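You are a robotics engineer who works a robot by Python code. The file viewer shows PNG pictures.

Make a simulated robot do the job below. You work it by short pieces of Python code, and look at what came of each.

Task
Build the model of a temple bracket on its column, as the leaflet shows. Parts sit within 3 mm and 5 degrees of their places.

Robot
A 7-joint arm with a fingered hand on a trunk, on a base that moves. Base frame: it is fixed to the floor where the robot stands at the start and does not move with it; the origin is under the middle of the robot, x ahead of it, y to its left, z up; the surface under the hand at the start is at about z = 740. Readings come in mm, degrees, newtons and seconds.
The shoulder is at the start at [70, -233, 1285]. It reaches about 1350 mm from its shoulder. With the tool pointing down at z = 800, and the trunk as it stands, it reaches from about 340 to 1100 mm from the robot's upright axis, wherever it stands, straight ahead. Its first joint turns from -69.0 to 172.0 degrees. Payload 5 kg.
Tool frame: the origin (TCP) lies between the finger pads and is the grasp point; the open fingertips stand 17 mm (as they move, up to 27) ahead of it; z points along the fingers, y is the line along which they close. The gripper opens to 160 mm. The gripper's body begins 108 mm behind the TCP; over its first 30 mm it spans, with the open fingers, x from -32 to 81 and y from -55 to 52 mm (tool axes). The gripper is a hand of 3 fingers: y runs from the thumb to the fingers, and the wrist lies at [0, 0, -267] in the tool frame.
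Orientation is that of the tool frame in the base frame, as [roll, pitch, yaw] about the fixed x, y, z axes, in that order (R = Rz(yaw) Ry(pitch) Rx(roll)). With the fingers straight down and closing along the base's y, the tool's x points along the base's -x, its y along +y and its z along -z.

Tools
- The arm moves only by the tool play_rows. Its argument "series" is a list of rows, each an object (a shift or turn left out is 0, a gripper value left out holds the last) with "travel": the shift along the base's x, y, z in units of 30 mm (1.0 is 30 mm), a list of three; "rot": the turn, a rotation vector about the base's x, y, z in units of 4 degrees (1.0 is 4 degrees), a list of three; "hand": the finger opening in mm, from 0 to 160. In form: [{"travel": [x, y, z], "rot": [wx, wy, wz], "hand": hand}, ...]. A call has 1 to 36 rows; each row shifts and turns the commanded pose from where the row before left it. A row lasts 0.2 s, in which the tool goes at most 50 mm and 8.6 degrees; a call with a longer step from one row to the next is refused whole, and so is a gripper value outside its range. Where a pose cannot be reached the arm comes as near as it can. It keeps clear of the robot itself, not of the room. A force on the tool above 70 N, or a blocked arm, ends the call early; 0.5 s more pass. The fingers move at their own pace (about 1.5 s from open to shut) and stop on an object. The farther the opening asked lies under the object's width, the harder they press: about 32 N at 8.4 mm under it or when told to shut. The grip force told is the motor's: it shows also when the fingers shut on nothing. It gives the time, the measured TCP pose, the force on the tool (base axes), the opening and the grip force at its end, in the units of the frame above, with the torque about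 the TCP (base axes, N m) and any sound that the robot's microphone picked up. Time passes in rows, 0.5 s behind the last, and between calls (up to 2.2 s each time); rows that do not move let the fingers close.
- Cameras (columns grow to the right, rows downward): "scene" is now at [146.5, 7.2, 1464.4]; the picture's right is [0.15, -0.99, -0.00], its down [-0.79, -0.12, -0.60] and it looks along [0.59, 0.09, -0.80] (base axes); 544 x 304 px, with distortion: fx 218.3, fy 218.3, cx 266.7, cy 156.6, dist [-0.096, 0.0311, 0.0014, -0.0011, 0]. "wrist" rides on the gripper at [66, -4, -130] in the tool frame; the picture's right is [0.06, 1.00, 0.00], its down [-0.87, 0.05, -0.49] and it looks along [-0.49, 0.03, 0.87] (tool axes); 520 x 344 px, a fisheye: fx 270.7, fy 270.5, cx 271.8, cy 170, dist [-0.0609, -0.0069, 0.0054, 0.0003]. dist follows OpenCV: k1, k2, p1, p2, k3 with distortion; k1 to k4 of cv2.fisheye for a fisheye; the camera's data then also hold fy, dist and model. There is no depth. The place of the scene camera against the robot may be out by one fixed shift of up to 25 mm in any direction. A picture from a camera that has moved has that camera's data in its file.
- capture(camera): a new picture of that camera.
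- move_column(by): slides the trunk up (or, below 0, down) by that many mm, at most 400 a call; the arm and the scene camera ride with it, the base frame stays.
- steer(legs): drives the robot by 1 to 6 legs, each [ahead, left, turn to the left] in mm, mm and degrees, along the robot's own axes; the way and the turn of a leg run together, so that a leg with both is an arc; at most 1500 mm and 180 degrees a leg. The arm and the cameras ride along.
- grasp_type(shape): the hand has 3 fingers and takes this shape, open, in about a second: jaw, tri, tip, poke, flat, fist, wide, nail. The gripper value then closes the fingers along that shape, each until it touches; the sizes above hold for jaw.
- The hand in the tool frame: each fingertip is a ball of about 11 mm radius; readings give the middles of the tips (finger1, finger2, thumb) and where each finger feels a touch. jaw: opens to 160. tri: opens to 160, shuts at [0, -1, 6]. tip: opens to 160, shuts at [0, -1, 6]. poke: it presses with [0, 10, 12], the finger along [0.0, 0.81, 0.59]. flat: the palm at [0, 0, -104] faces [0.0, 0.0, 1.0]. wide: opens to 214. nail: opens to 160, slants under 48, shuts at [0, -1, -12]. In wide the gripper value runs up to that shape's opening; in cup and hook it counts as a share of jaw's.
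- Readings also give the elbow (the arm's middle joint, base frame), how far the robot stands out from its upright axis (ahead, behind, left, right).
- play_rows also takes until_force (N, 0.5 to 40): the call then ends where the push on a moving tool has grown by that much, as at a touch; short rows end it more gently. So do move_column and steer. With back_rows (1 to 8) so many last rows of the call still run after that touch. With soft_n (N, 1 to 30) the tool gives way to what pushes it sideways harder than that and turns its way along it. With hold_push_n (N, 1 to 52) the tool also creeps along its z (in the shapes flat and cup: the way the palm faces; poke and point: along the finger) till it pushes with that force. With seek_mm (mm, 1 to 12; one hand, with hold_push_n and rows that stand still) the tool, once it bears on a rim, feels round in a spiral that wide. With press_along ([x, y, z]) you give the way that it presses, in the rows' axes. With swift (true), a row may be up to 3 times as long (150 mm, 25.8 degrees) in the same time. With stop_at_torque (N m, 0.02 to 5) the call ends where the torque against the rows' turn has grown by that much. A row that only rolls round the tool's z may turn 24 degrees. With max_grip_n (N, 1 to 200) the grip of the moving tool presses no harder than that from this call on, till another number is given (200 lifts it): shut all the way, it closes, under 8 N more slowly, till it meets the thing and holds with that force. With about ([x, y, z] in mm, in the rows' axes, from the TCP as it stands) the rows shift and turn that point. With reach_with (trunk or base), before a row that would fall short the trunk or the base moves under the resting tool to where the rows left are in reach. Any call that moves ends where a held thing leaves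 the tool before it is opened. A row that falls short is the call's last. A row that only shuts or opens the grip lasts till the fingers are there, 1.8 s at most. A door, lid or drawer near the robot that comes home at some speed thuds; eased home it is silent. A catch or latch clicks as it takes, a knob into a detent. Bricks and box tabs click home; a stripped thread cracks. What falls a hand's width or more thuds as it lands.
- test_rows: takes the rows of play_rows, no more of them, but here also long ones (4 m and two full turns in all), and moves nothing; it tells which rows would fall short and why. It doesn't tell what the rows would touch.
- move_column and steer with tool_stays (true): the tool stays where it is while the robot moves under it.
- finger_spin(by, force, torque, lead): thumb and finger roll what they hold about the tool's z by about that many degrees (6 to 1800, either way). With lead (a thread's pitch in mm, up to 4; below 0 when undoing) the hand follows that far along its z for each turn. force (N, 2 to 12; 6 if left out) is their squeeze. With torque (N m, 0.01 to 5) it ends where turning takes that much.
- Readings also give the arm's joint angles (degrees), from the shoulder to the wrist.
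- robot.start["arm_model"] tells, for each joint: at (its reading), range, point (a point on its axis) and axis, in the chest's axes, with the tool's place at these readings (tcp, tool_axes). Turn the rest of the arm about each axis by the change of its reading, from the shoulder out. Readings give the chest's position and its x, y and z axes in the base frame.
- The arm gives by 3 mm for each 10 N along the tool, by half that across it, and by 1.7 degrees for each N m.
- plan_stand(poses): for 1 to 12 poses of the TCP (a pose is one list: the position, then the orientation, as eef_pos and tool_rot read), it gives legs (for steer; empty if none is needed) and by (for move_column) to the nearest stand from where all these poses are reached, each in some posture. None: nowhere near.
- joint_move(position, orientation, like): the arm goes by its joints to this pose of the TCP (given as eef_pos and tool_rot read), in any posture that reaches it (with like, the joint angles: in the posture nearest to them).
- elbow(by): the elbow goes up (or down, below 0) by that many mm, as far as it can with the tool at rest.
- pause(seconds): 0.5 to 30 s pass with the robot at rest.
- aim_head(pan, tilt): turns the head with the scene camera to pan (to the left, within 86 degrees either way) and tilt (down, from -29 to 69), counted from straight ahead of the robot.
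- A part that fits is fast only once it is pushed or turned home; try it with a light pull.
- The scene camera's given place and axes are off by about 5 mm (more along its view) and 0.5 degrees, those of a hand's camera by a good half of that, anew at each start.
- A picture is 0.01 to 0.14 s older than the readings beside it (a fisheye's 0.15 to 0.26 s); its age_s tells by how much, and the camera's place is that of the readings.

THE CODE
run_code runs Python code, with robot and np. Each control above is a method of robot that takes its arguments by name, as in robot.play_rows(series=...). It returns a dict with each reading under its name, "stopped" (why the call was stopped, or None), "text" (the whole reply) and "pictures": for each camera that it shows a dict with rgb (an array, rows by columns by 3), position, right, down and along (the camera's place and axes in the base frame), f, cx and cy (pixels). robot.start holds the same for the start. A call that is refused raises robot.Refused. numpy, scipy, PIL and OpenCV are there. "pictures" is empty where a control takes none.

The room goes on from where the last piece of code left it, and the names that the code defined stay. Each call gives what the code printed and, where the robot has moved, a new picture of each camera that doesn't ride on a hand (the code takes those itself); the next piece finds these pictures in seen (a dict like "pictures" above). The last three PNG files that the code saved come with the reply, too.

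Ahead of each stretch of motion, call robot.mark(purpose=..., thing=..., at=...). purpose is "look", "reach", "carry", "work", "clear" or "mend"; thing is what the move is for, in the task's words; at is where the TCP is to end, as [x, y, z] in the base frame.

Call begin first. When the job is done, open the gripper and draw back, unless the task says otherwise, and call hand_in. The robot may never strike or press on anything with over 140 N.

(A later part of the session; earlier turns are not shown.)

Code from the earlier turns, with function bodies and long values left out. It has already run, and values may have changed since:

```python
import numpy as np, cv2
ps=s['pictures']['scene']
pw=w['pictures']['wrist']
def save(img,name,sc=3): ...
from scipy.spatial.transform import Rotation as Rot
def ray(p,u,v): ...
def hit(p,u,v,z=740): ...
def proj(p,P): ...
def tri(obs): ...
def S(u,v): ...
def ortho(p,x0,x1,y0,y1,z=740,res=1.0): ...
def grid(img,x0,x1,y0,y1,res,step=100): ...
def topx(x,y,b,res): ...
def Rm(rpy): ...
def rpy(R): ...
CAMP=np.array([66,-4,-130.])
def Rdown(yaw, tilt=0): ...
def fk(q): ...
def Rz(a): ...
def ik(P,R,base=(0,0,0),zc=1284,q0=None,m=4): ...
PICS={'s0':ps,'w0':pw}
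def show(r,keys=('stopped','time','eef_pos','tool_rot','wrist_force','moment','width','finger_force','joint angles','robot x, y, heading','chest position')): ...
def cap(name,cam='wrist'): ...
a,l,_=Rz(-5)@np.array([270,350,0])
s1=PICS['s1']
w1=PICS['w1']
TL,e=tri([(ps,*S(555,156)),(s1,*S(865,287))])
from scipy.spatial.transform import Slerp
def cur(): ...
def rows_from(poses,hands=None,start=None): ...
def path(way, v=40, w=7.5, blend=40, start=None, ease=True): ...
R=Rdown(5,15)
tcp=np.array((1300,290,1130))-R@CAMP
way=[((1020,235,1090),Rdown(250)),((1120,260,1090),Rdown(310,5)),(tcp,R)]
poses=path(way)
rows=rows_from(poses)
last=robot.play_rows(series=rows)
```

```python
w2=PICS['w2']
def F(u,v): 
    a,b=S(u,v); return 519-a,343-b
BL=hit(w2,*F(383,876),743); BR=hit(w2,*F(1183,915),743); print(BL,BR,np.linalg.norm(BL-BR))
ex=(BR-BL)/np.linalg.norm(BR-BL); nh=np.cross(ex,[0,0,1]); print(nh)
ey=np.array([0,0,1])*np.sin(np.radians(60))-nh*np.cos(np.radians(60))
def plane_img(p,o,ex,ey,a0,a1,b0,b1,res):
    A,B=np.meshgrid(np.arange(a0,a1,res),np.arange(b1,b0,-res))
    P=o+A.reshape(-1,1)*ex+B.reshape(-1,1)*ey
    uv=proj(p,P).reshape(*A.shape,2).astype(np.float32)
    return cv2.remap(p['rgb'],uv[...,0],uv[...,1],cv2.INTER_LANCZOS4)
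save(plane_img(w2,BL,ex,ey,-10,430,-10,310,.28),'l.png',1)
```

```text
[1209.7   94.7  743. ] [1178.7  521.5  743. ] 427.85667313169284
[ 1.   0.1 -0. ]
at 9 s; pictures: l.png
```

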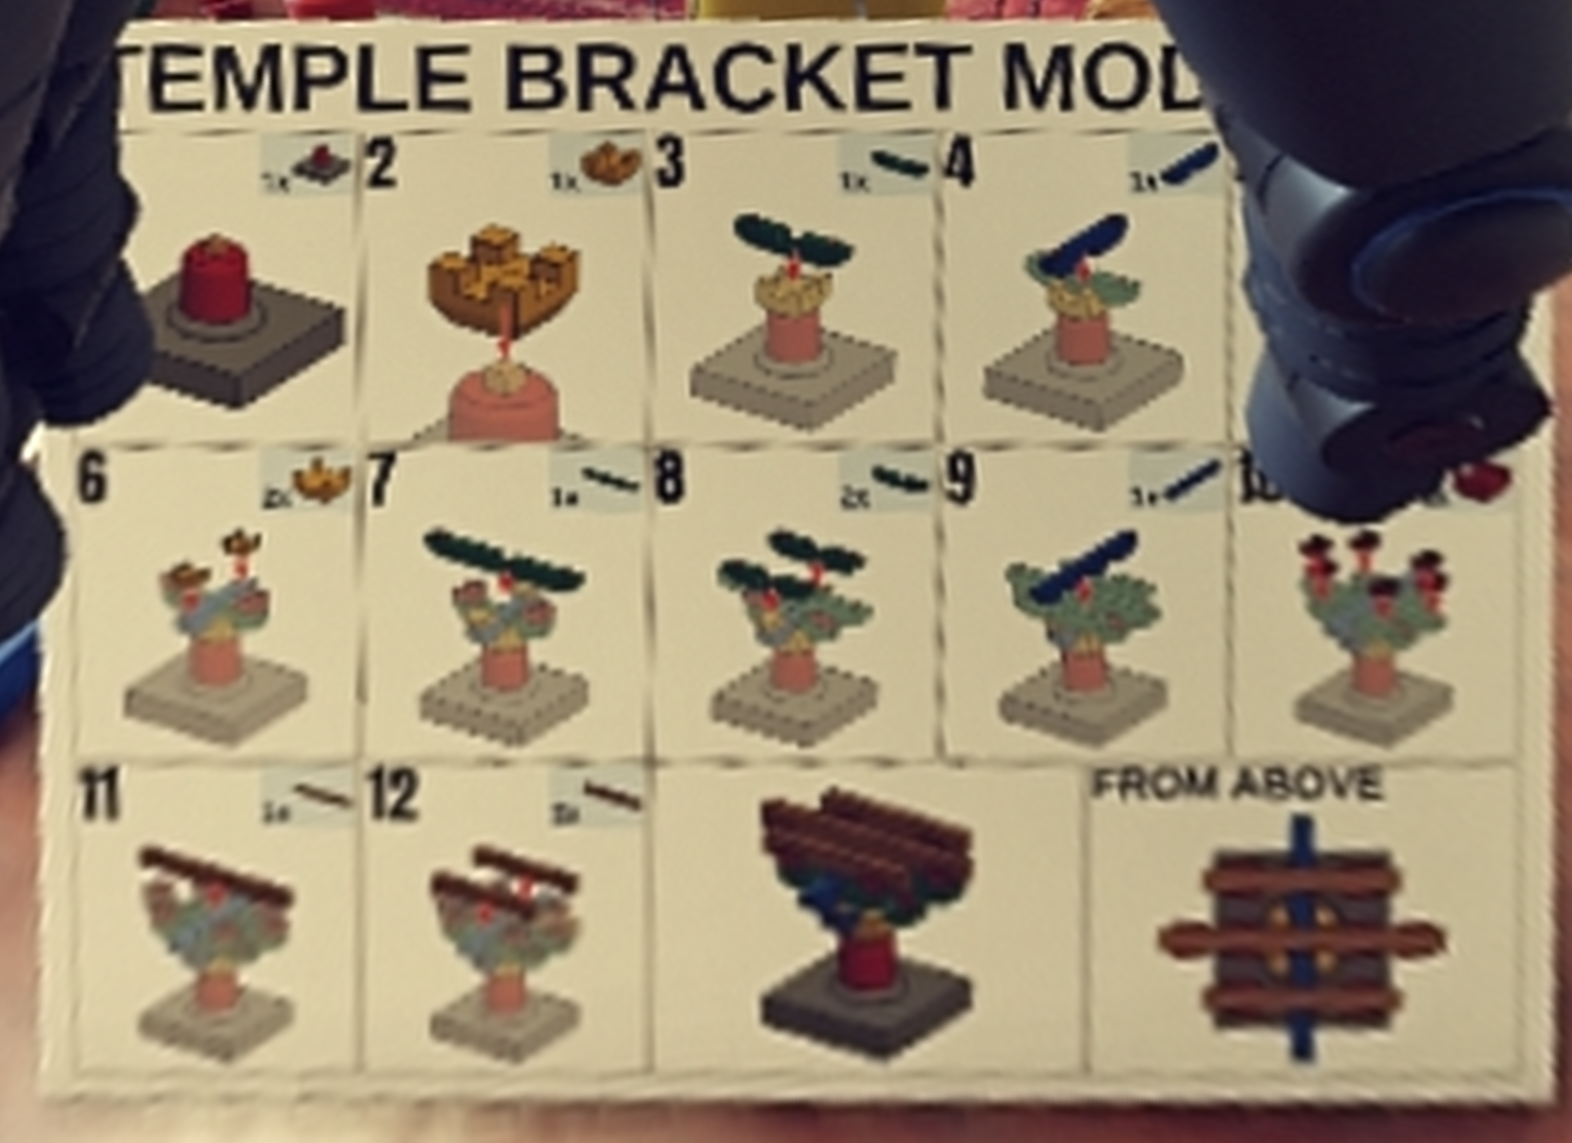

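```python
targets=[((720,275,755),[130,220]),((735,135,755),[157]),((785,245,755),[252]),((680,-250,755),[155]),((810,-140,755),[252]),((630,-310,755),[161]),((1190,-30,755),[160]),
 ((880,535,755),[232]),((860,255,755),[250]),((865,-335,755),[161]),((790,590,755),[190]),((465,-310,755),[170]),((1000,15,755),[170]),((635,210,755),[180]),((770,-375,755),[200]),
 ((660,-35,850),[167,257]),((560,-10,960),[167]),((760,-60,960),[167,257]),((660,-35,1000),[167,257])]
for base,zc in [((100,250,-15),1284),((60,200,-10),1284),((130,300,-20),1284),((130,300,-20),1384),((160,350,-15),1384),((266,346,9.5),1484),((266,346,-20),1484)]:
    out=[]
    for P,ys in targets:
        for y in ys:
            q,e=ik(P,Rdown(y),base,zc,m=6); out.append(int(e))
    print(base,zc,out)
```

```text
(100, 250, -15) 1284 [0, 0, 0, 0, 0, 0, 0, 54, 61, 0, 0, 73, 0, 0, 0, 0, 0, 0, 0, 0, 0, 0, 0]
(60, 200, -10) 1284 [0, 0, 0, 0, 0, 0, 0, 66, 70, 0, 0, 80, 0, 0, 0, 0, 0, 0, 0, 0, 0, 0, 0]
(130, 300, -20) 1284 [0, 0, 0, 0, 0, 0, 0, 50, 56, 0, 0, 69, 0, 0, 0, 0, 0, 0, 1, 0, 0, 0, 0]
(130, 300, -20) 1384 [0, 0, 0, 0, 0, 0, 0, 66, 59, 0, 0, 67, 0, 0, 0, 0, 0, 0, 0, 0, 0, 0, 0]
(160, 350, -15) 1384 [0, 0, 0, 0, 0, 0, 0, 35, 0, 0, 0, 7, 0, 0, 0, 0, 0, 0, 11, 0, 0, 0, 0]
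(266, 346, 9.5) 1484 [0, 0, 0, 0, 0, 0, 0, 0, 0, 0, 0, 0, 0, 0, 0, 0, 0, 0, 88, 0, 0, 46, 46]
(266, 346, -20) 1484 [0, 0, 0, 0, 0, 0, 0, 5, 1, 0, 0, 17, 0, 0, 0, 0, 0, 0, 29, 0, 0, 0, 0]
at 9 s; pictures: none, as the robot has not moved
```

```python
for base,zc in [((130,300,-20),1284),((150,320,-10),1284),((150,320,0),1284),((150,320,-10),1384)]:
    print(base,zc)
    for P,y in [((880,535,755),232),((860,255,755),250),((790,590,755),190),((660,-35,850),167),((560,-10,960),167),((660,-35,1000),257),((465,-310,755),170),((1190,-30,755),160)]:
        q,e=ik(P,Rdown(y),base,zc,m=3); print('  ',P,q,int(e))
```

```text
(130, 300, -20) 1284
   (880, 535, 755) [ 73.7 -20.  -90.9  64.1 -81.  -15.6  10.1] 40
   (860, 255, 755) [  95.9   -4.3 -120.7   86.2  -59.     8.1    1.1] 0
   (790, 590, 755) [ 71.8 -20.  -92.3  75.1 -81.  -17.4  62.8] 51
   (660, -35, 850) [  97.    36.1 -110.   121.5  -73.3   -3.    76.9] 0
   (560, -10, 960) [ 106.3   39.6 -104.7  138.3  -77.6    5.4   90.6] 0
   (660, -35, 1000) [ 111.    37.  -107.2  124.8  -76.8   11.5  -10.4] 0
   (465, -310, 755) [  95.4   72.1 -121.7  122.6  -66.3  -12.2   37.4] 0
   (1190, -30, 755) [  83.7  -13.7 -144.    16.1  -52.7   44.3   51.9] 48
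(150, 320, -10) 1284
   (880, 535, 755) [  92.2  -16.2 -116.7   72.9  -64.    10.1   28.8] 0
   (860, 255, 755) [  95.    10.9 -119.2   96.4  -61.2    2.1    4.7] 0
   (790, 590, 755) [  88.4  -18.2 -110.3   79.3  -70.     2.3   78.1] 0
   (660, -35, 850) [  98.6   51.6 -112.8  128.9  -74.    -5.5   78.4] 0
   (560, -10, 960) [ 106.7   54.6 -106.   141.   -81.     8.    88.4] 26
   (660, -35, 1000) [ 112.4   52.8 -107.9  132.4  -80.9   10.3   -8.7] 0
   (465, -310, 755) [  96.5   90.9 -122.1  125.4  -68.8  -14.2   31.8] 0
   (1190, -30, 755) [  84.1   -2.8 -144.    17.2  -58.4   47.1   47.6] 9
(150, 320, 0) 1284
   (880, 535, 755) [  92.3   -4.  -116.1   80.4  -64.2    6.8   33.3] 0
   (860, 255, 755) [  94.7   23.4 -119.1  102.5  -62.3   -1.2    7.7] 0
   (790, 590, 755) [  88.3   -6.8 -109.5   85.9  -70.4   -0.1   83. ] 0
   (660, -35, 850) [ 100.4   65.  -115.3  133.7  -75.3   -7.3   79.7] 0
   (560, -10, 960) [ 114.    66.7 -115.1  141.   -81.    10.9   85.5] 55
   (660, -35, 1000) [ 122.6   64.9 -118.5  137.6  -81.    10.3   -6.9] 0
   (465, -310, 755) [  94.7  106.6 -119.5  127.2  -70.6  -15.6   28.2] 0
   (1190, -30, 755) [  86.    15.  -123.9   29.3  -67.7   28.    41. ] 0
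(150, 320, -10) 1384
   (880, 535, 755) [  85.2  -18.5 -122.3   66.1  -59.5    7.9   26.1] 0
   (860, 255, 755) [  89.1    8.1 -124.5   90.4  -55.2   -0.8    2.2] 0
   (790, 590, 755) [  80.3  -19.5 -114.6   72.5  -66.8   -2.2   73.4] 0
   (660, -35, 850) [  90.3   49.8 -116.3  123.7  -67.6  -13.6   74.1] 0
   (560, -10, 960) [  91.5   54.8 -104.   141.   -81.    -8.2   88.3] 7
   (660, -35, 1000) [ 104.5   51.9 -112.9  130.8  -75.4   -0.4  -10. ] 0
   (465, -310, 755) [  88.8   84.6 -129.1  118.8  -53.5  -17.9   28.2] 0
   (1190, -30, 755) [  77.5   -2.8 -144.    14.7  -50.7   43.5   51.6] 24
at 9 s; pictures: none, as the robot has not moved
```

```python
P0,R0=np.array(robot.start['eef_pos']),Rm(robot.start['tool_rot'])
CR=R0.T@np.array([pw['right'],pw['down'],pw['along']]).T; CP=R0.T@(pw['position']-P0); print(CP,np.round(CR,3).tolist())
def camat(P,R):
    p={k:v for k,v in pw.items() if k!='rgb'}; C=R@CR
    p.update(position=np.array(P)+R@CP,right=C[:,0],down=C[:,1],along=C[:,2]); return p
c5=[BL+a*ex+b_*ey for a,b_ in [(335,185),(415,185),(415,265),(335,265)]]
for P,yaw,t in [((1195,290,1035),-15,15),((1190,300,1045),-25,15),((1185,310,1050),-35,12),((1170,320,1060),-45,10),((1150,320,1075),-55,8)]:
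    uv=proj(camat(P,Rdown(yaw,t)),c5); print(P,yaw,((np.array([519,343])-uv)*3).round().tolist())
for base,zc in [((100,170,0),1284),((110,220,-3),1284),((110,220,-3),1340)]:
    out=[]
    for P,ys in targets:
        for y in ys:
            q,e=ik(P,Rdown(y),base,zc,m=3); out.append(int(e))
    print(base,zc,out)
```

```text
[  66.5   -2.1 -130.4] [[0.063, -0.869, -0.49], [0.998, 0.055, 0.031], [0.001, -0.491, 0.871]]
(1195, 290, 1035) -15 [[999.0, 541.0], [1136.0, 508.0], [1133.0, 339.0], [990.0, 352.0]]
(1190, 300, 1045) -25 [[922.0, 542.0], [1053.0, 490.0], [1034.0, 326.0], [894.0, 359.0]]
(1185, 310, 1050) -35 [[853.0, 521.0], [975.0, 450.0], [941.0, 290.0], [806.0, 344.0]]
(1170, 320, 1060) -45 [[802.0, 540.0], [912.0, 447.0], [863.0, 294.0], [737.0, 373.0]]
(1150, 320, 1075) -55 [[787.0, 562.0], [874.0, 451.0], [815.0, 310.0], [709.0, 412.0]]
(100, 170, 0) 1284 [0, 0, 0, 0, 0, 0, 0, 11, 2, 0, 0, 12, 0, 0, 0, 0, 0, 0, 25, 0, 0, 0, 0]
(110, 220, -3) 1284 [0, 0, 0, 0, 0, 0, 0, 12, 0, 0, 0, 0, 0, 0, 0, 0, 0, 0, 26, 0, 0, 0, 0]
(110, 220, -3) 1340 [0, 0, 0, 0, 0, 0, 0, 19, 0, 0, 0, 2, 0, 0, 0, 0, 0, 0, 17, 0, 0, 0, 0]
at 9 s; pictures: none, as the robot has not moved
```

```python
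def go(way,hand=None,v=40,w=7.5,blend=40,hands=None,quiet=False,**kw):
    global last,CMD
    poses=path(way,v,w,blend); n=len(poses)
    if hands is None and hand is not None: hands=[hand]+[None]*(n-1)
    rows=rows_from(poses,hands)
    for i in range(0,n,36):
        last=robot.play_rows(series=rows[i:i+36],**kw)
        if last['stopped']: break
    CMD=poses[-1]
    if not quiet:
        show(last); p,R=cur(); print('  err',p-CMD[0],np.degrees(Rot.from_matrix(R@CMD[1].T).as_rotvec()))
    return last
robot.mark(purpose='look',thing='leaflet',at=[1185,305,1050])
go([((1185,305,1050),Rdown(-32,12))])
save(plane_img(cap('w3'),BL,ex,ey,-10,430,-10,310,.28),'l.png',1)
```

```text
stopped: None | time: 10.8 | eef_pos: [1187.5, 304.7, 1048.8] | tool_rot: [-179.8, 12.1, -31.9] | wrist_force: [-1.1, 0.3, -0.5] | moment: [-0.01, -0.01, 0.02] | width: 159.7 | finger_force: 0.1 | joint angles: [116.1, 23.5, -127.0, 74.2, -71.4, 41.5, -90.6] | robot x, y, heading: [265.5, 345.9, 9.5] | chest position: [275.0, 344.9, 1283.7]
  err [ 2.5 -0.3 -1.2] [ 0.2 -0.   0.1]
at 11 s; pictures: scene, l.png
```

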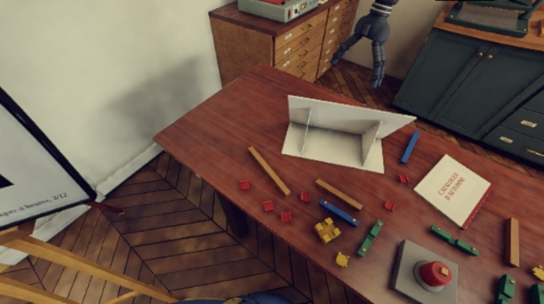

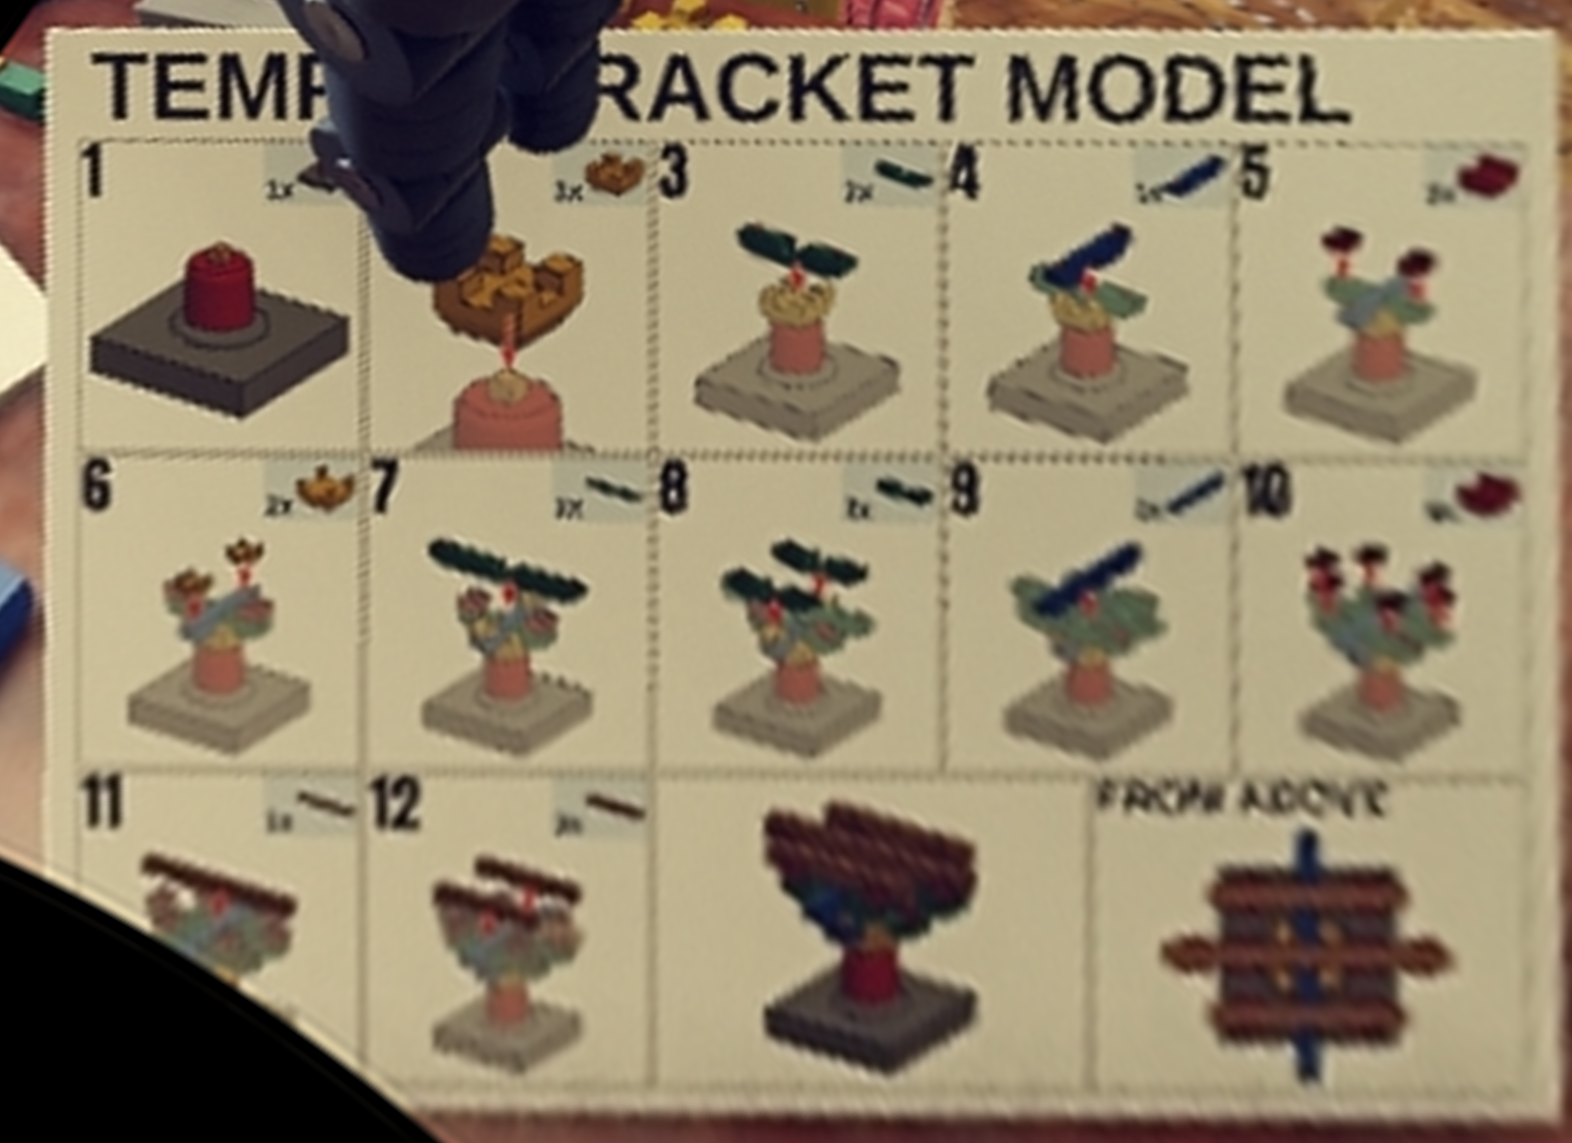

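```python
robot.mark(purpose='reach',thing='capital block (step 2)',at=[790,40,1000])
go([((1110,315,1085),Rdown(-60,4)),((1000,325,1085),Rdown(-85,0)),((930,330,1010),Rdown(-100,0))])
cap('w4')
bx,by,bh=last['robot x, y, heading']; th=-3-bh
d=Rz(-(bh+th/2))@np.array([90-bx,210-by,0])
last=robot.steer(legs=[[float(d[0]),float(d[1]),float(th)]]); show(last)
save(PICS['w4']['rgb'],'w4.png'); save(cap('w5')['rgb'],'w.png')
```

```text
stopped: None | time: 13.4 | eef_pos: [927.6, 329.2, 1009.8] | tool_rot: [180.0, 0.1, -100.2] | wrist_force: [-0.1, -0.3, -1.2] | moment: [0.03, 0.03, 0.02] | width: 159.7 | finger_force: 0.1 | joint angles: [119.5, 32.7, -117.3, 120.9, -68.6, 15.5, 15.0] | robot x, y, heading: [265.5, 345.9, 9.4] | chest position: [274.3, 344.1, 1283.6]
  err [-2.4 -0.8 -0.2] [ 0.1 -0.  -0.2]
stopped: None | time: 15.4 | eef_pos: [737.2, 53.3, 1011.5] | tool_rot: [179.9, 0.1, -112.5] | wrist_force: [-0.6, -0.3, 0.9] | moment: [0.0, 0.01, 0.0] | width: 159.7 | finger_force: 0.1 | joint angles: [119.5, 32.8, -117.3, 120.8, -68.6, 15.7, 14.8] | robot x, y, heading: [94.6, 212.6, -2.8] | chest position: [100.1, 207.8, 1283.7]
at 15 s; pictures: scene, w4.png, w.png
```

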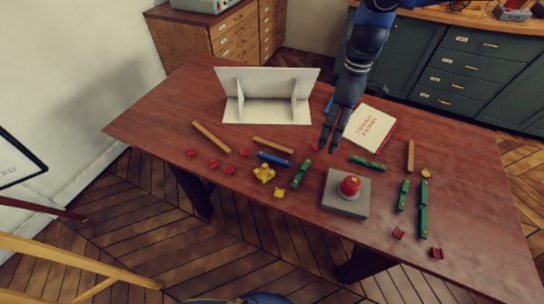

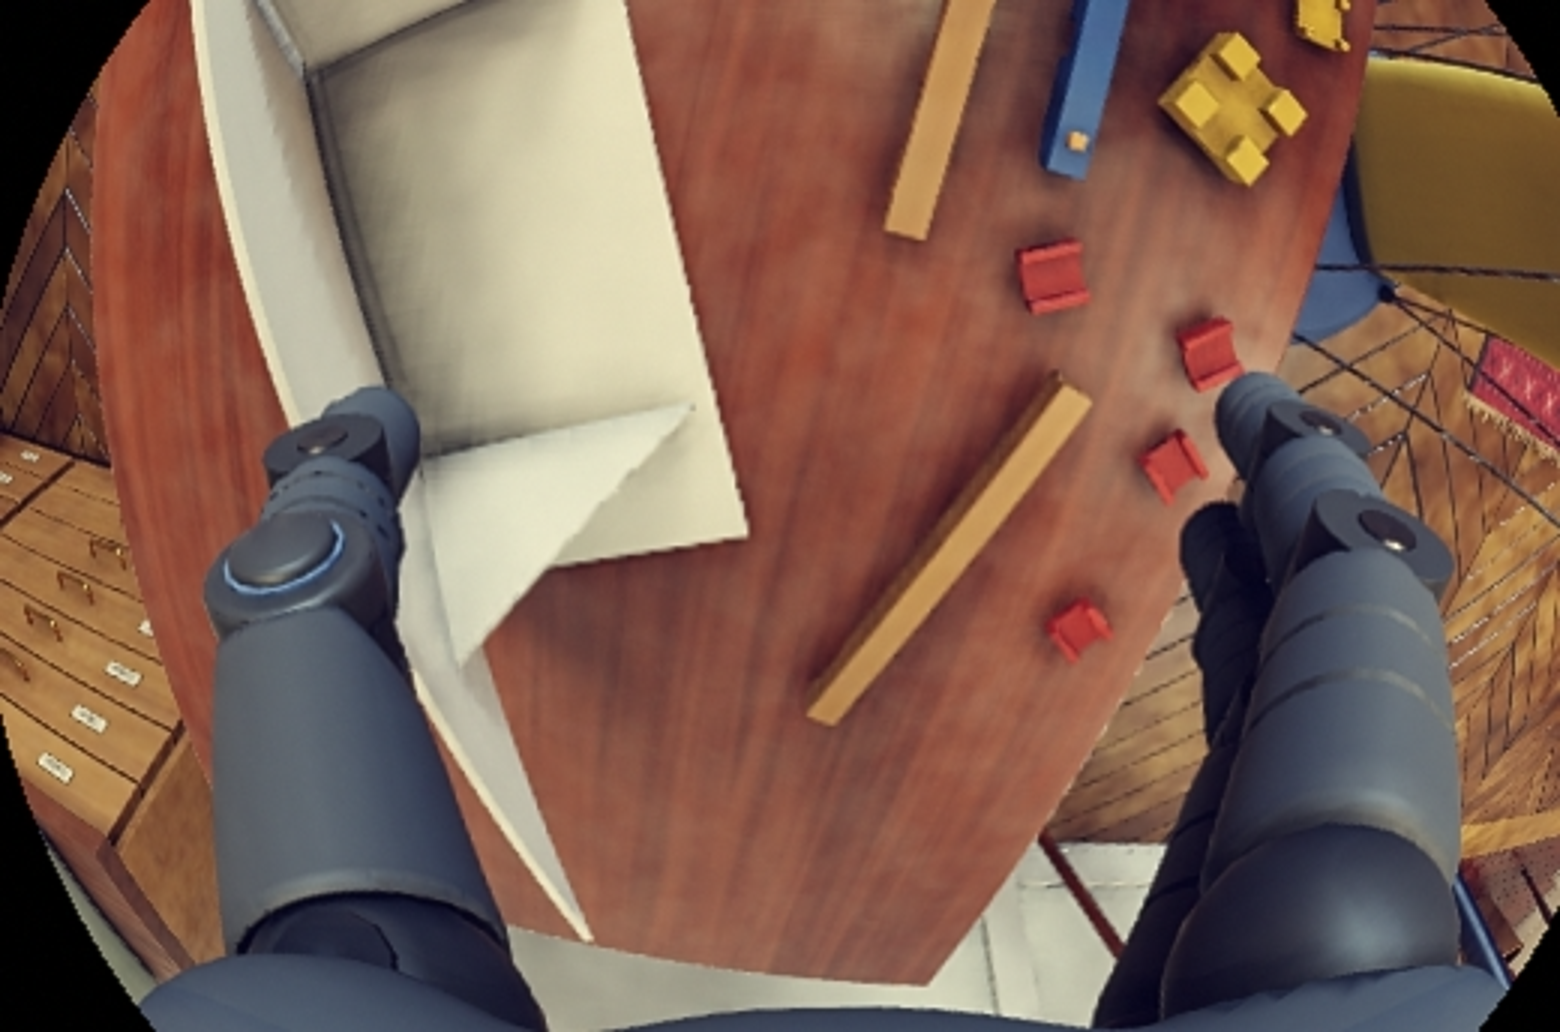

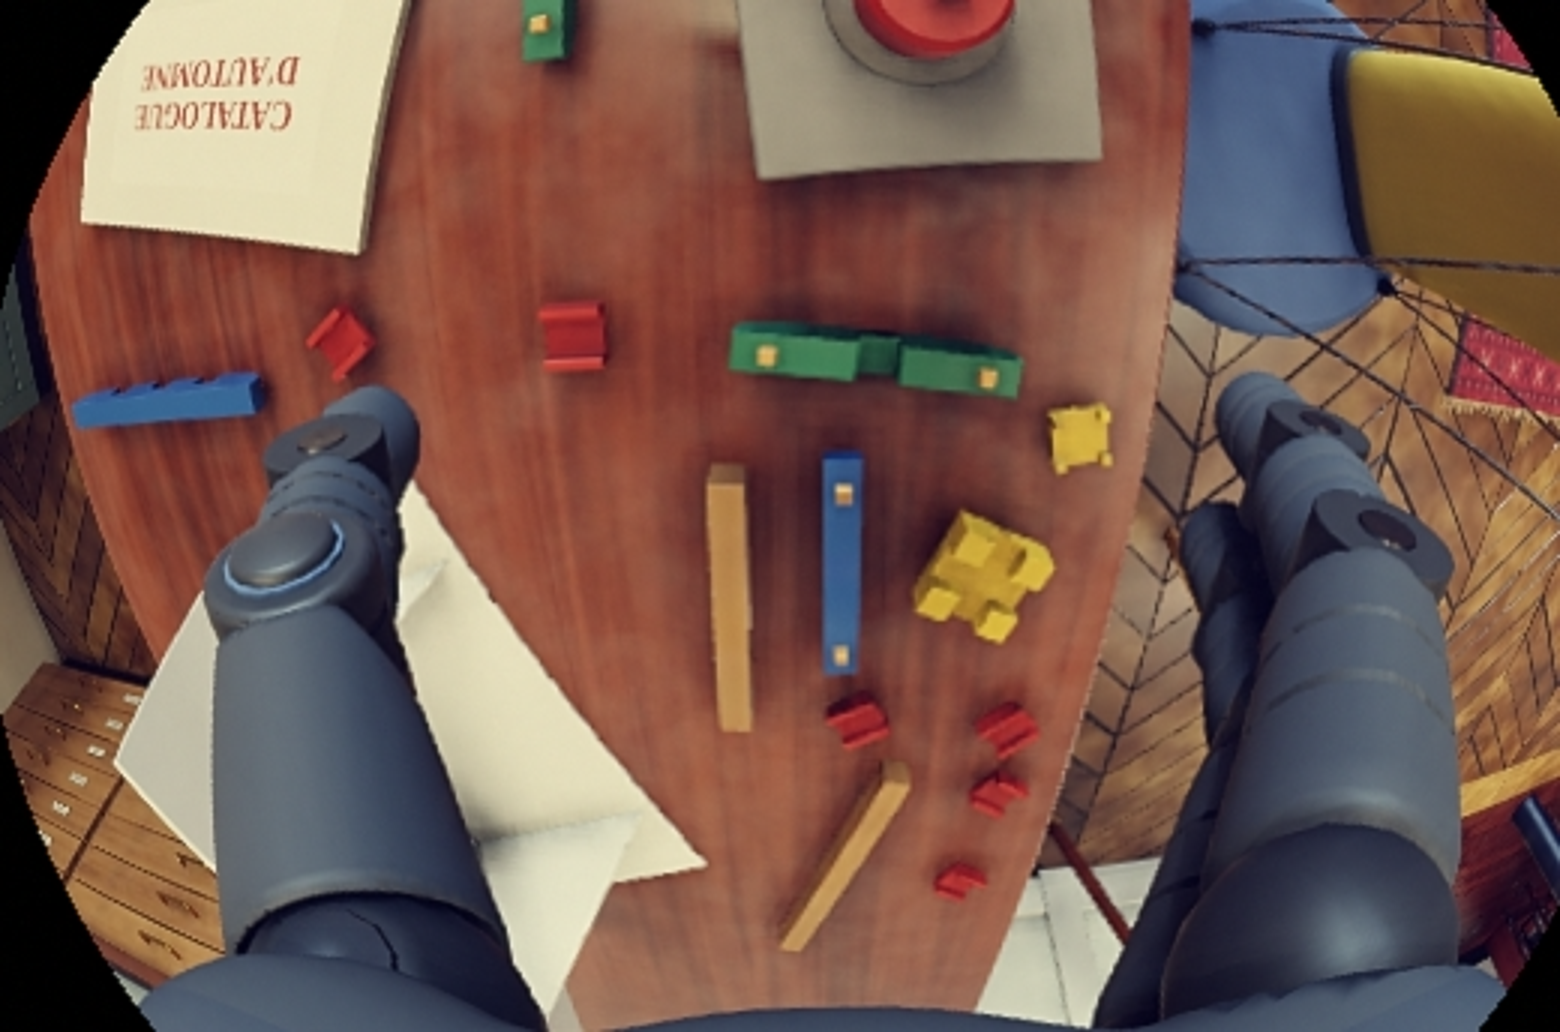

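```python
POSE={'w0':([650.0,-245.2,1039.9],[179.9,0,180]),'w1':([949.8,215.9,1039.5],[180,-.2,-170.3]),'w2':([1202.0,280.2,1023.8],[179.9,15.2,4.9]),'w3':([1187.5,304.7,1048.8],[-179.8,12.1,-31.9]),'w4':([927.6,329.2,1009.8],[180,.1,-100.2]),'w5':([737.2,53.3,1011.5],[179.9,.1,-112.5])}
for k,(P,r) in POSE.items():
    p=PICS[k]; R=Rm(r); C=R.T@np.array([p['right'],p['down'],p['along']]).T
    print(k,R.T@(p['position']-P),np.round(np.degrees(Rot.from_matrix(C@CR.T).as_rotvec()),2).tolist())
a=robot.capture(camera='wrist'); print(a['text'],a['taken']); p=a['pictures']['wrist']; print(p['position']-PICS['w5']['position'], np.abs(p['rgb'].astype(float)-PICS['w5']['rgb']).mean())
b=(520,1020,-150,650)
save(np.vstack([grid(ortho(PICS[k],*b,760,.7),*b,.7) for k in ('w4','w5')]),'o.png',1)
```

```text
w0 [  66.5   -2.1 -130.4] [0.0, 0.0, -0.0]
w1 [  64.9   -2.  -130.5] [-0.13, -0.06, 0.03]
w2 [  66.4   -4.2 -129.2] [-0.05, 0.0, 0.06]
w3 [  64.7   -5.3 -128.3] [-0.03, 0.06, 0.05]
w4 [  63.2   -3.6 -130.2] [-0.12, 0.03, -0.03]
w5 [  65.9   -2.4 -130.2] [-0.07, -0.01, 0.06]
taken 
[0. 0. 0.] 17.800411821705428
at 15 s; pictures: o.png
```

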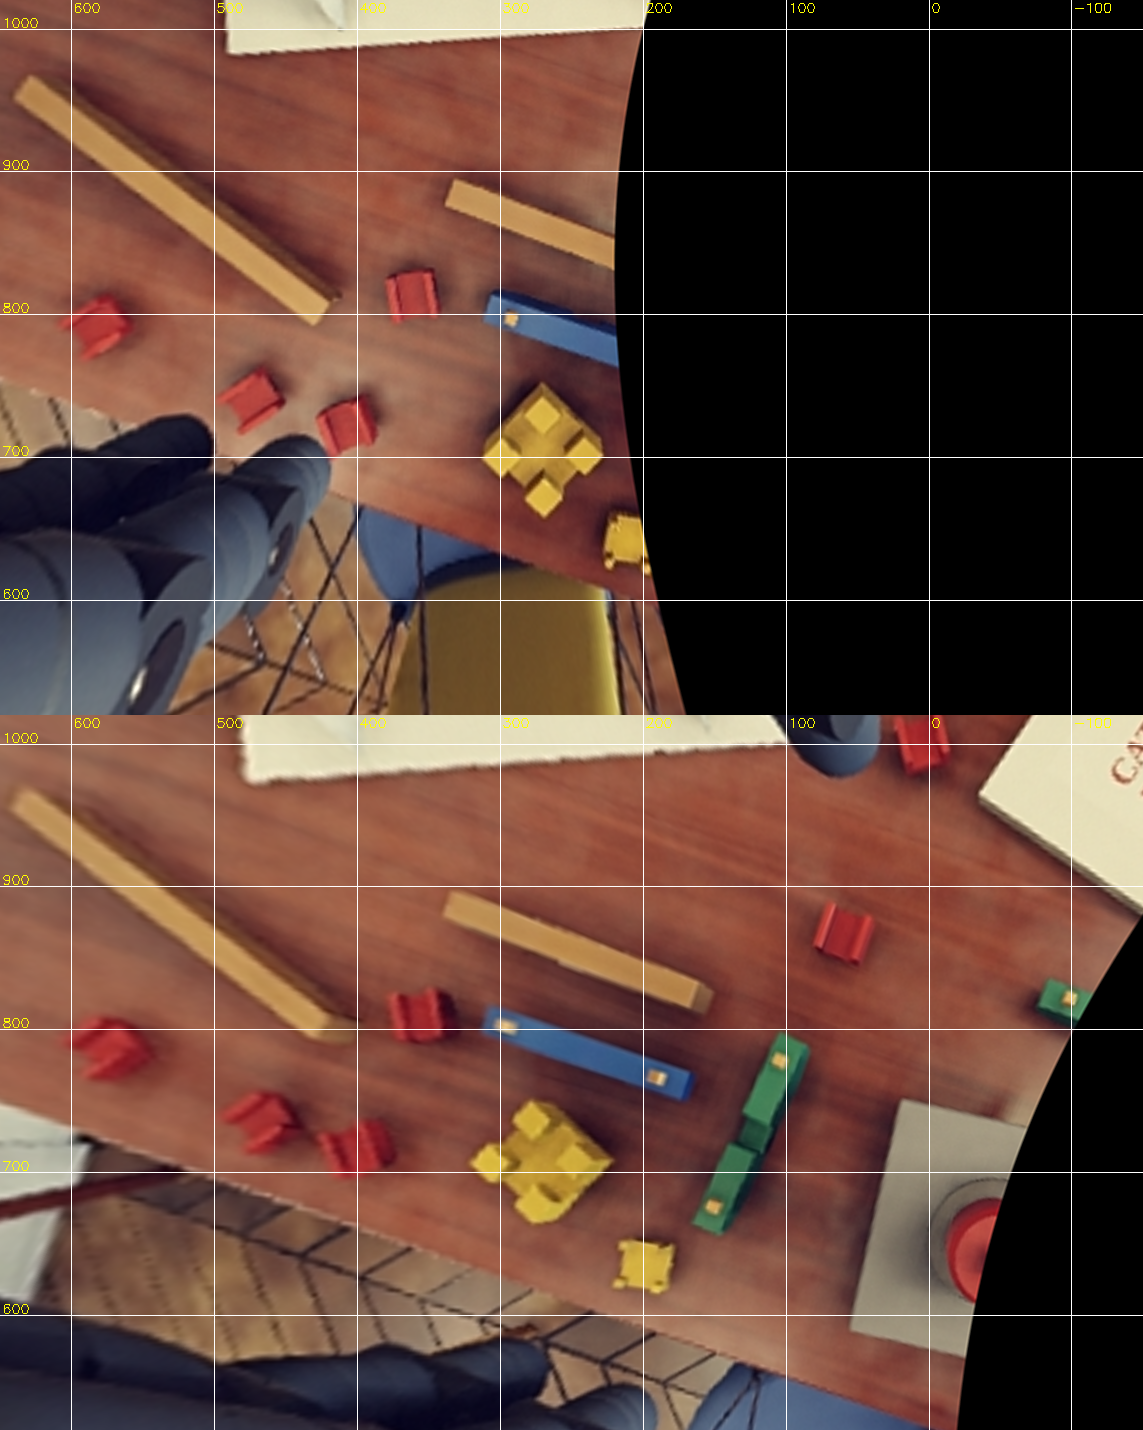

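```python
import os; print(os.cpu_count())
def cap(name,cam='wrist'):
    p=robot.capture(camera=cam)['pictures'][cam]; p['eef']=cur(); p['tips']=last['fingertips']; p['q']=last['joint angles']; PICS[name]=p; return p
for k,(P,r) in POSE.items(): PICS[k]['eef']=(np.array(P),Rm(r))
PICS['w5']['rgb']=p['rgb']
robot.mark(purpose='reach',thing='capital block (step 2)',at=[705,270,850])
go([((722,165,900),Rdown(236))],hand=130)
save(cap('w6')['rgb'],'w6.png')
go([((705,270,830),Rdown(225))],hand=100)
save(cap('w7')['rgb'],'w7.png')
for k in ('w6','w7'):
    p=PICS[k]; P,R=p['eef']; print(R.T@(p['position']-P))
```

```text
2
stopped: None | time: 17.5 | eef_pos: [720.8, 164.9, 900.1] | tool_rot: [180.0, 0.2, -124.1] | wrist_force: [-1.0, -0.4, 0.1] | moment: [0.01, -0.02, -0.01] | width: 127.3 | finger_force: 0.1 | joint angles: [108.4, 21.3, -116.2, 118.3, -65.1, 5.9, 35.8] | robot x, y, heading: [95.1, 212.9, -2.7] | chest position: [102.2, 209.8, 1282.6]
  err [-1.2 -0.1  0.1] [ 0.2 -0.1 -0.1]
stopped: None | time: 18.9 | eef_pos: [705.0, 270.0, 830.1] | tool_rot: [180.0, -0.4, -134.9] | wrist_force: [0.3, -0.7, 0.1] | moment: [-0.01, -0.01, 0.0] | width: 96.8 | finger_force: 0.0 | joint angles: [101.3, 9.7, -115.4, 111.9, -64.7, 2.0, 52.3] | robot x, y, heading: [95.1, 212.9, -2.7] | chest position: [101.9, 209.9, 1283.4]
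  err [0.  0.  0.1] [-0.3  0.3  0.1]
[  66.2   -3.2 -129.2]
[  66.3   -2.8 -130.1]
at 19 s; pictures: scene, w6.png, w7.png
```

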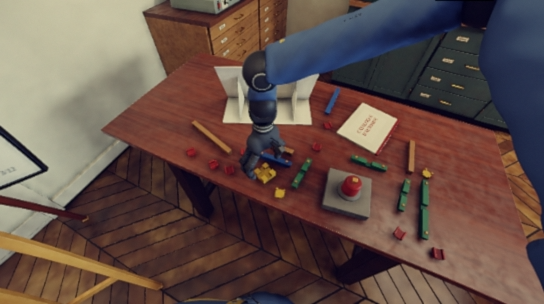

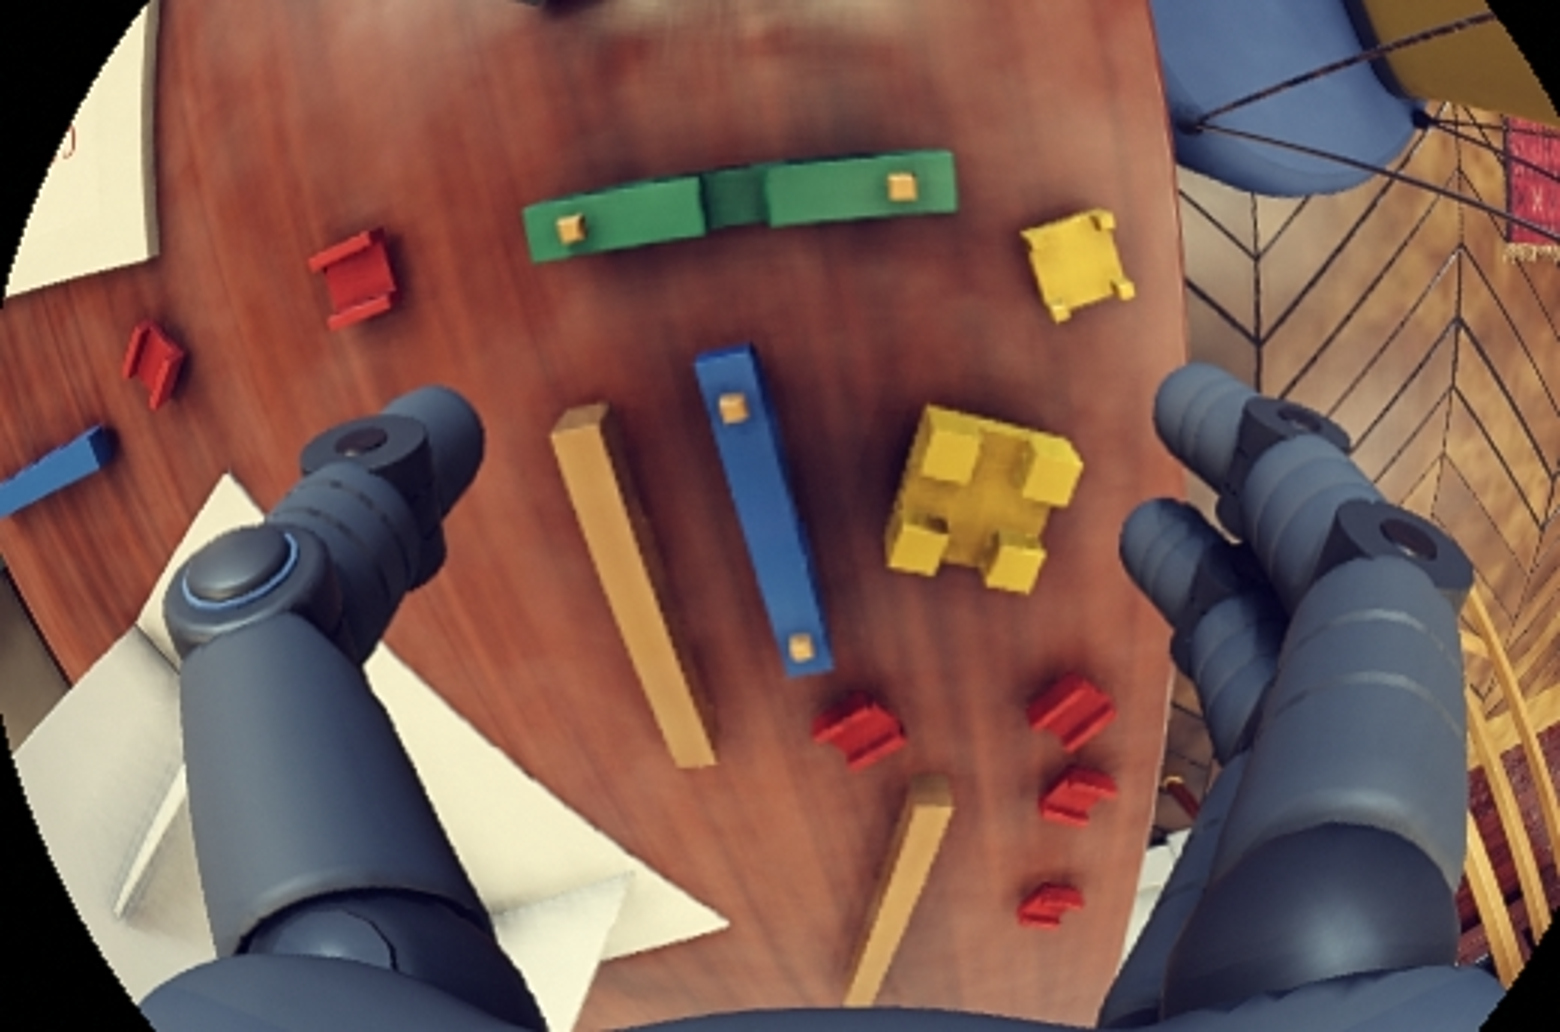

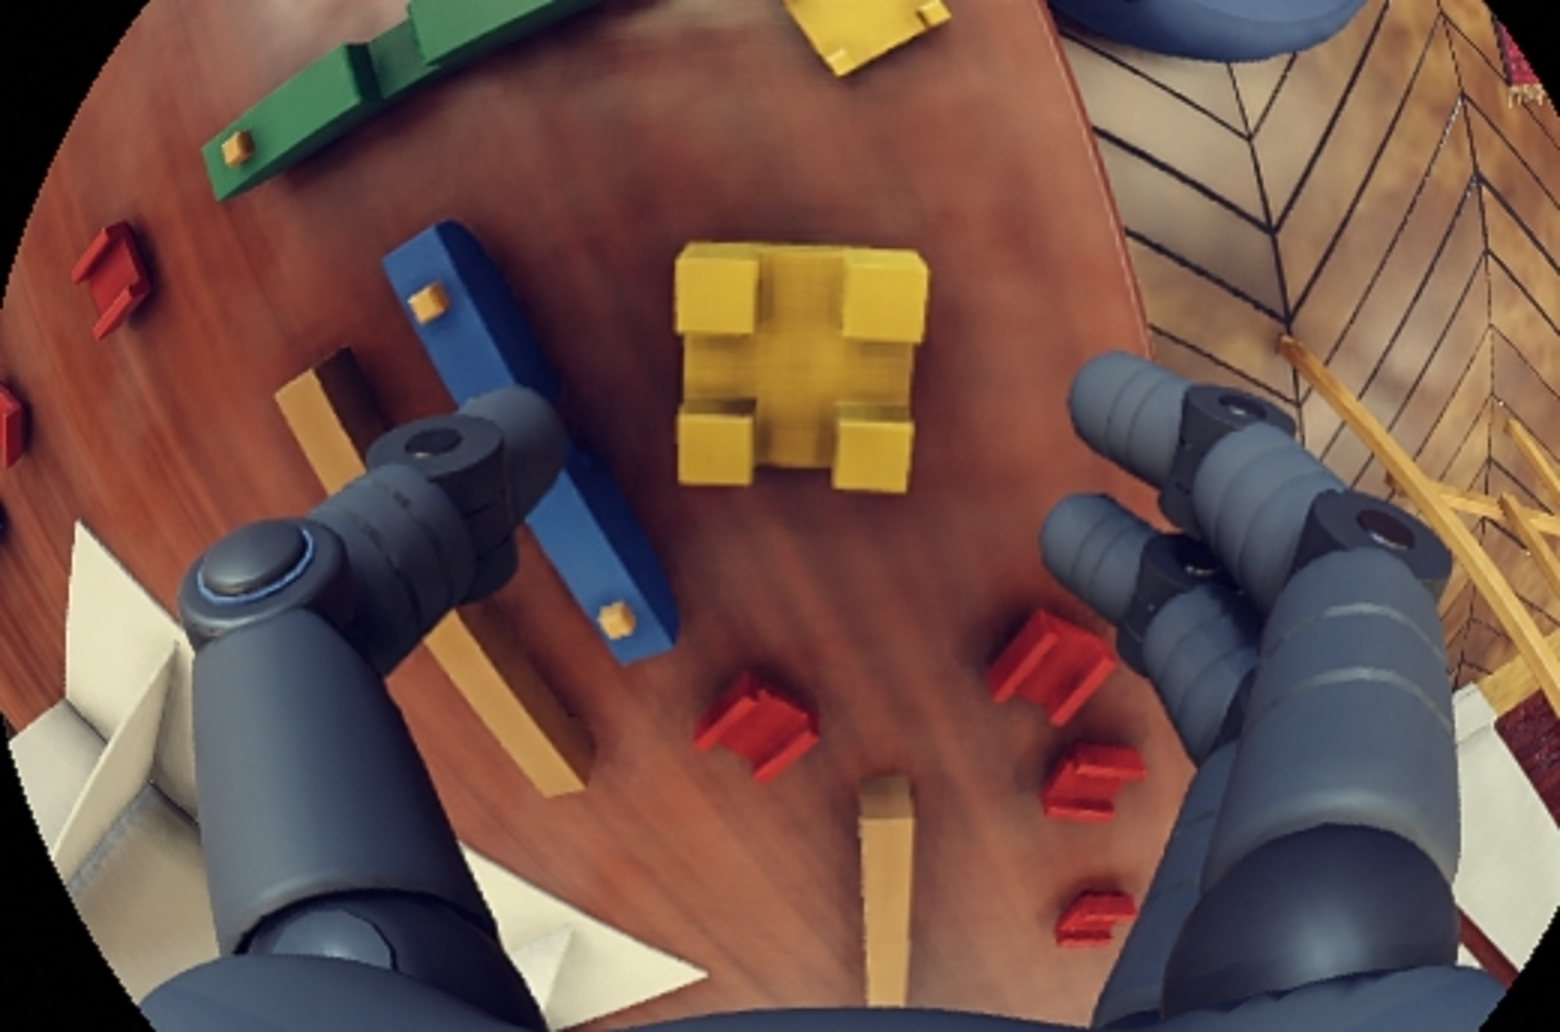

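```python
def virt(p,P,size,n):
    d=np.array(P,float)-p['position']; D=np.linalg.norm(d); a=d/D
    r=np.cross(p['down'],a); r/=np.linalg.norm(r); dn=np.cross(a,r)
    return dict(position=p['position'],right=r,down=dn,along=a,f=n*D/size,fy=n*D/size,cx=(n-1)/2,cy=(n-1)/2,dist=np.zeros(5),model='radial')
def zoom(p,P,size=80,n=400):
    v=virt(p,P,size,n); g=(np.arange(n)-v['cx'])/v['f']; X,Y=np.meshgrid(g,g)
    pts=p['position']+100*(v['along']+X.reshape(-1,1)*v['right']+Y.reshape(-1,1)*v['down'])
    uv=proj(p,pts).reshape(n,n,2).astype(np.float32)
    return cv2.remap(p['rgb'],uv[...,0],uv[...,1],cv2.INTER_CUBIC),v
def tile(ims,cols):
    while len(ims)%cols: ims=ims+[np.zeros_like(ims[0])]
    return np.vstack([np.hstack(ims[i:i+cols]) for i in range(0,len(ims),cols)])
def gam(im,g=.75): return (255*(im/255.)**g).astype(np.uint8)
save(tile([gam(zoom(PICS[k],P,s)[0]) for k,P,s in [('w0',(705,270,760),110),('w4',(705,270,760),110),('w5',(705,270,760),110),('w6',(705,270,760),110),
 ('w6',(635,200,750),60),('w5',(635,200,750),60),('w0',(765,-375,750),60),('w6',(868,60,750),60),
 ('w7',(815,360,750),60),('w7',(720,407,750),60),('w7',(868,60,750),60),('w7',(740,475,750),60)]],4),'z.png',1)
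save(tile([gam(zoom(PICS[k],P,s,520)[0]) for k,P,s in [('w7',(783,238,755),150),('w7',(728,125,755),150),('w6',(728,125,755),160),('w7',(856,250,755),180),('w2',(1180,-30,755),200),('w5',(1180,-30,755),200)]],3),'z2.png',1)
```

```text
at 19 s; pictures: z.png, z2.png
```

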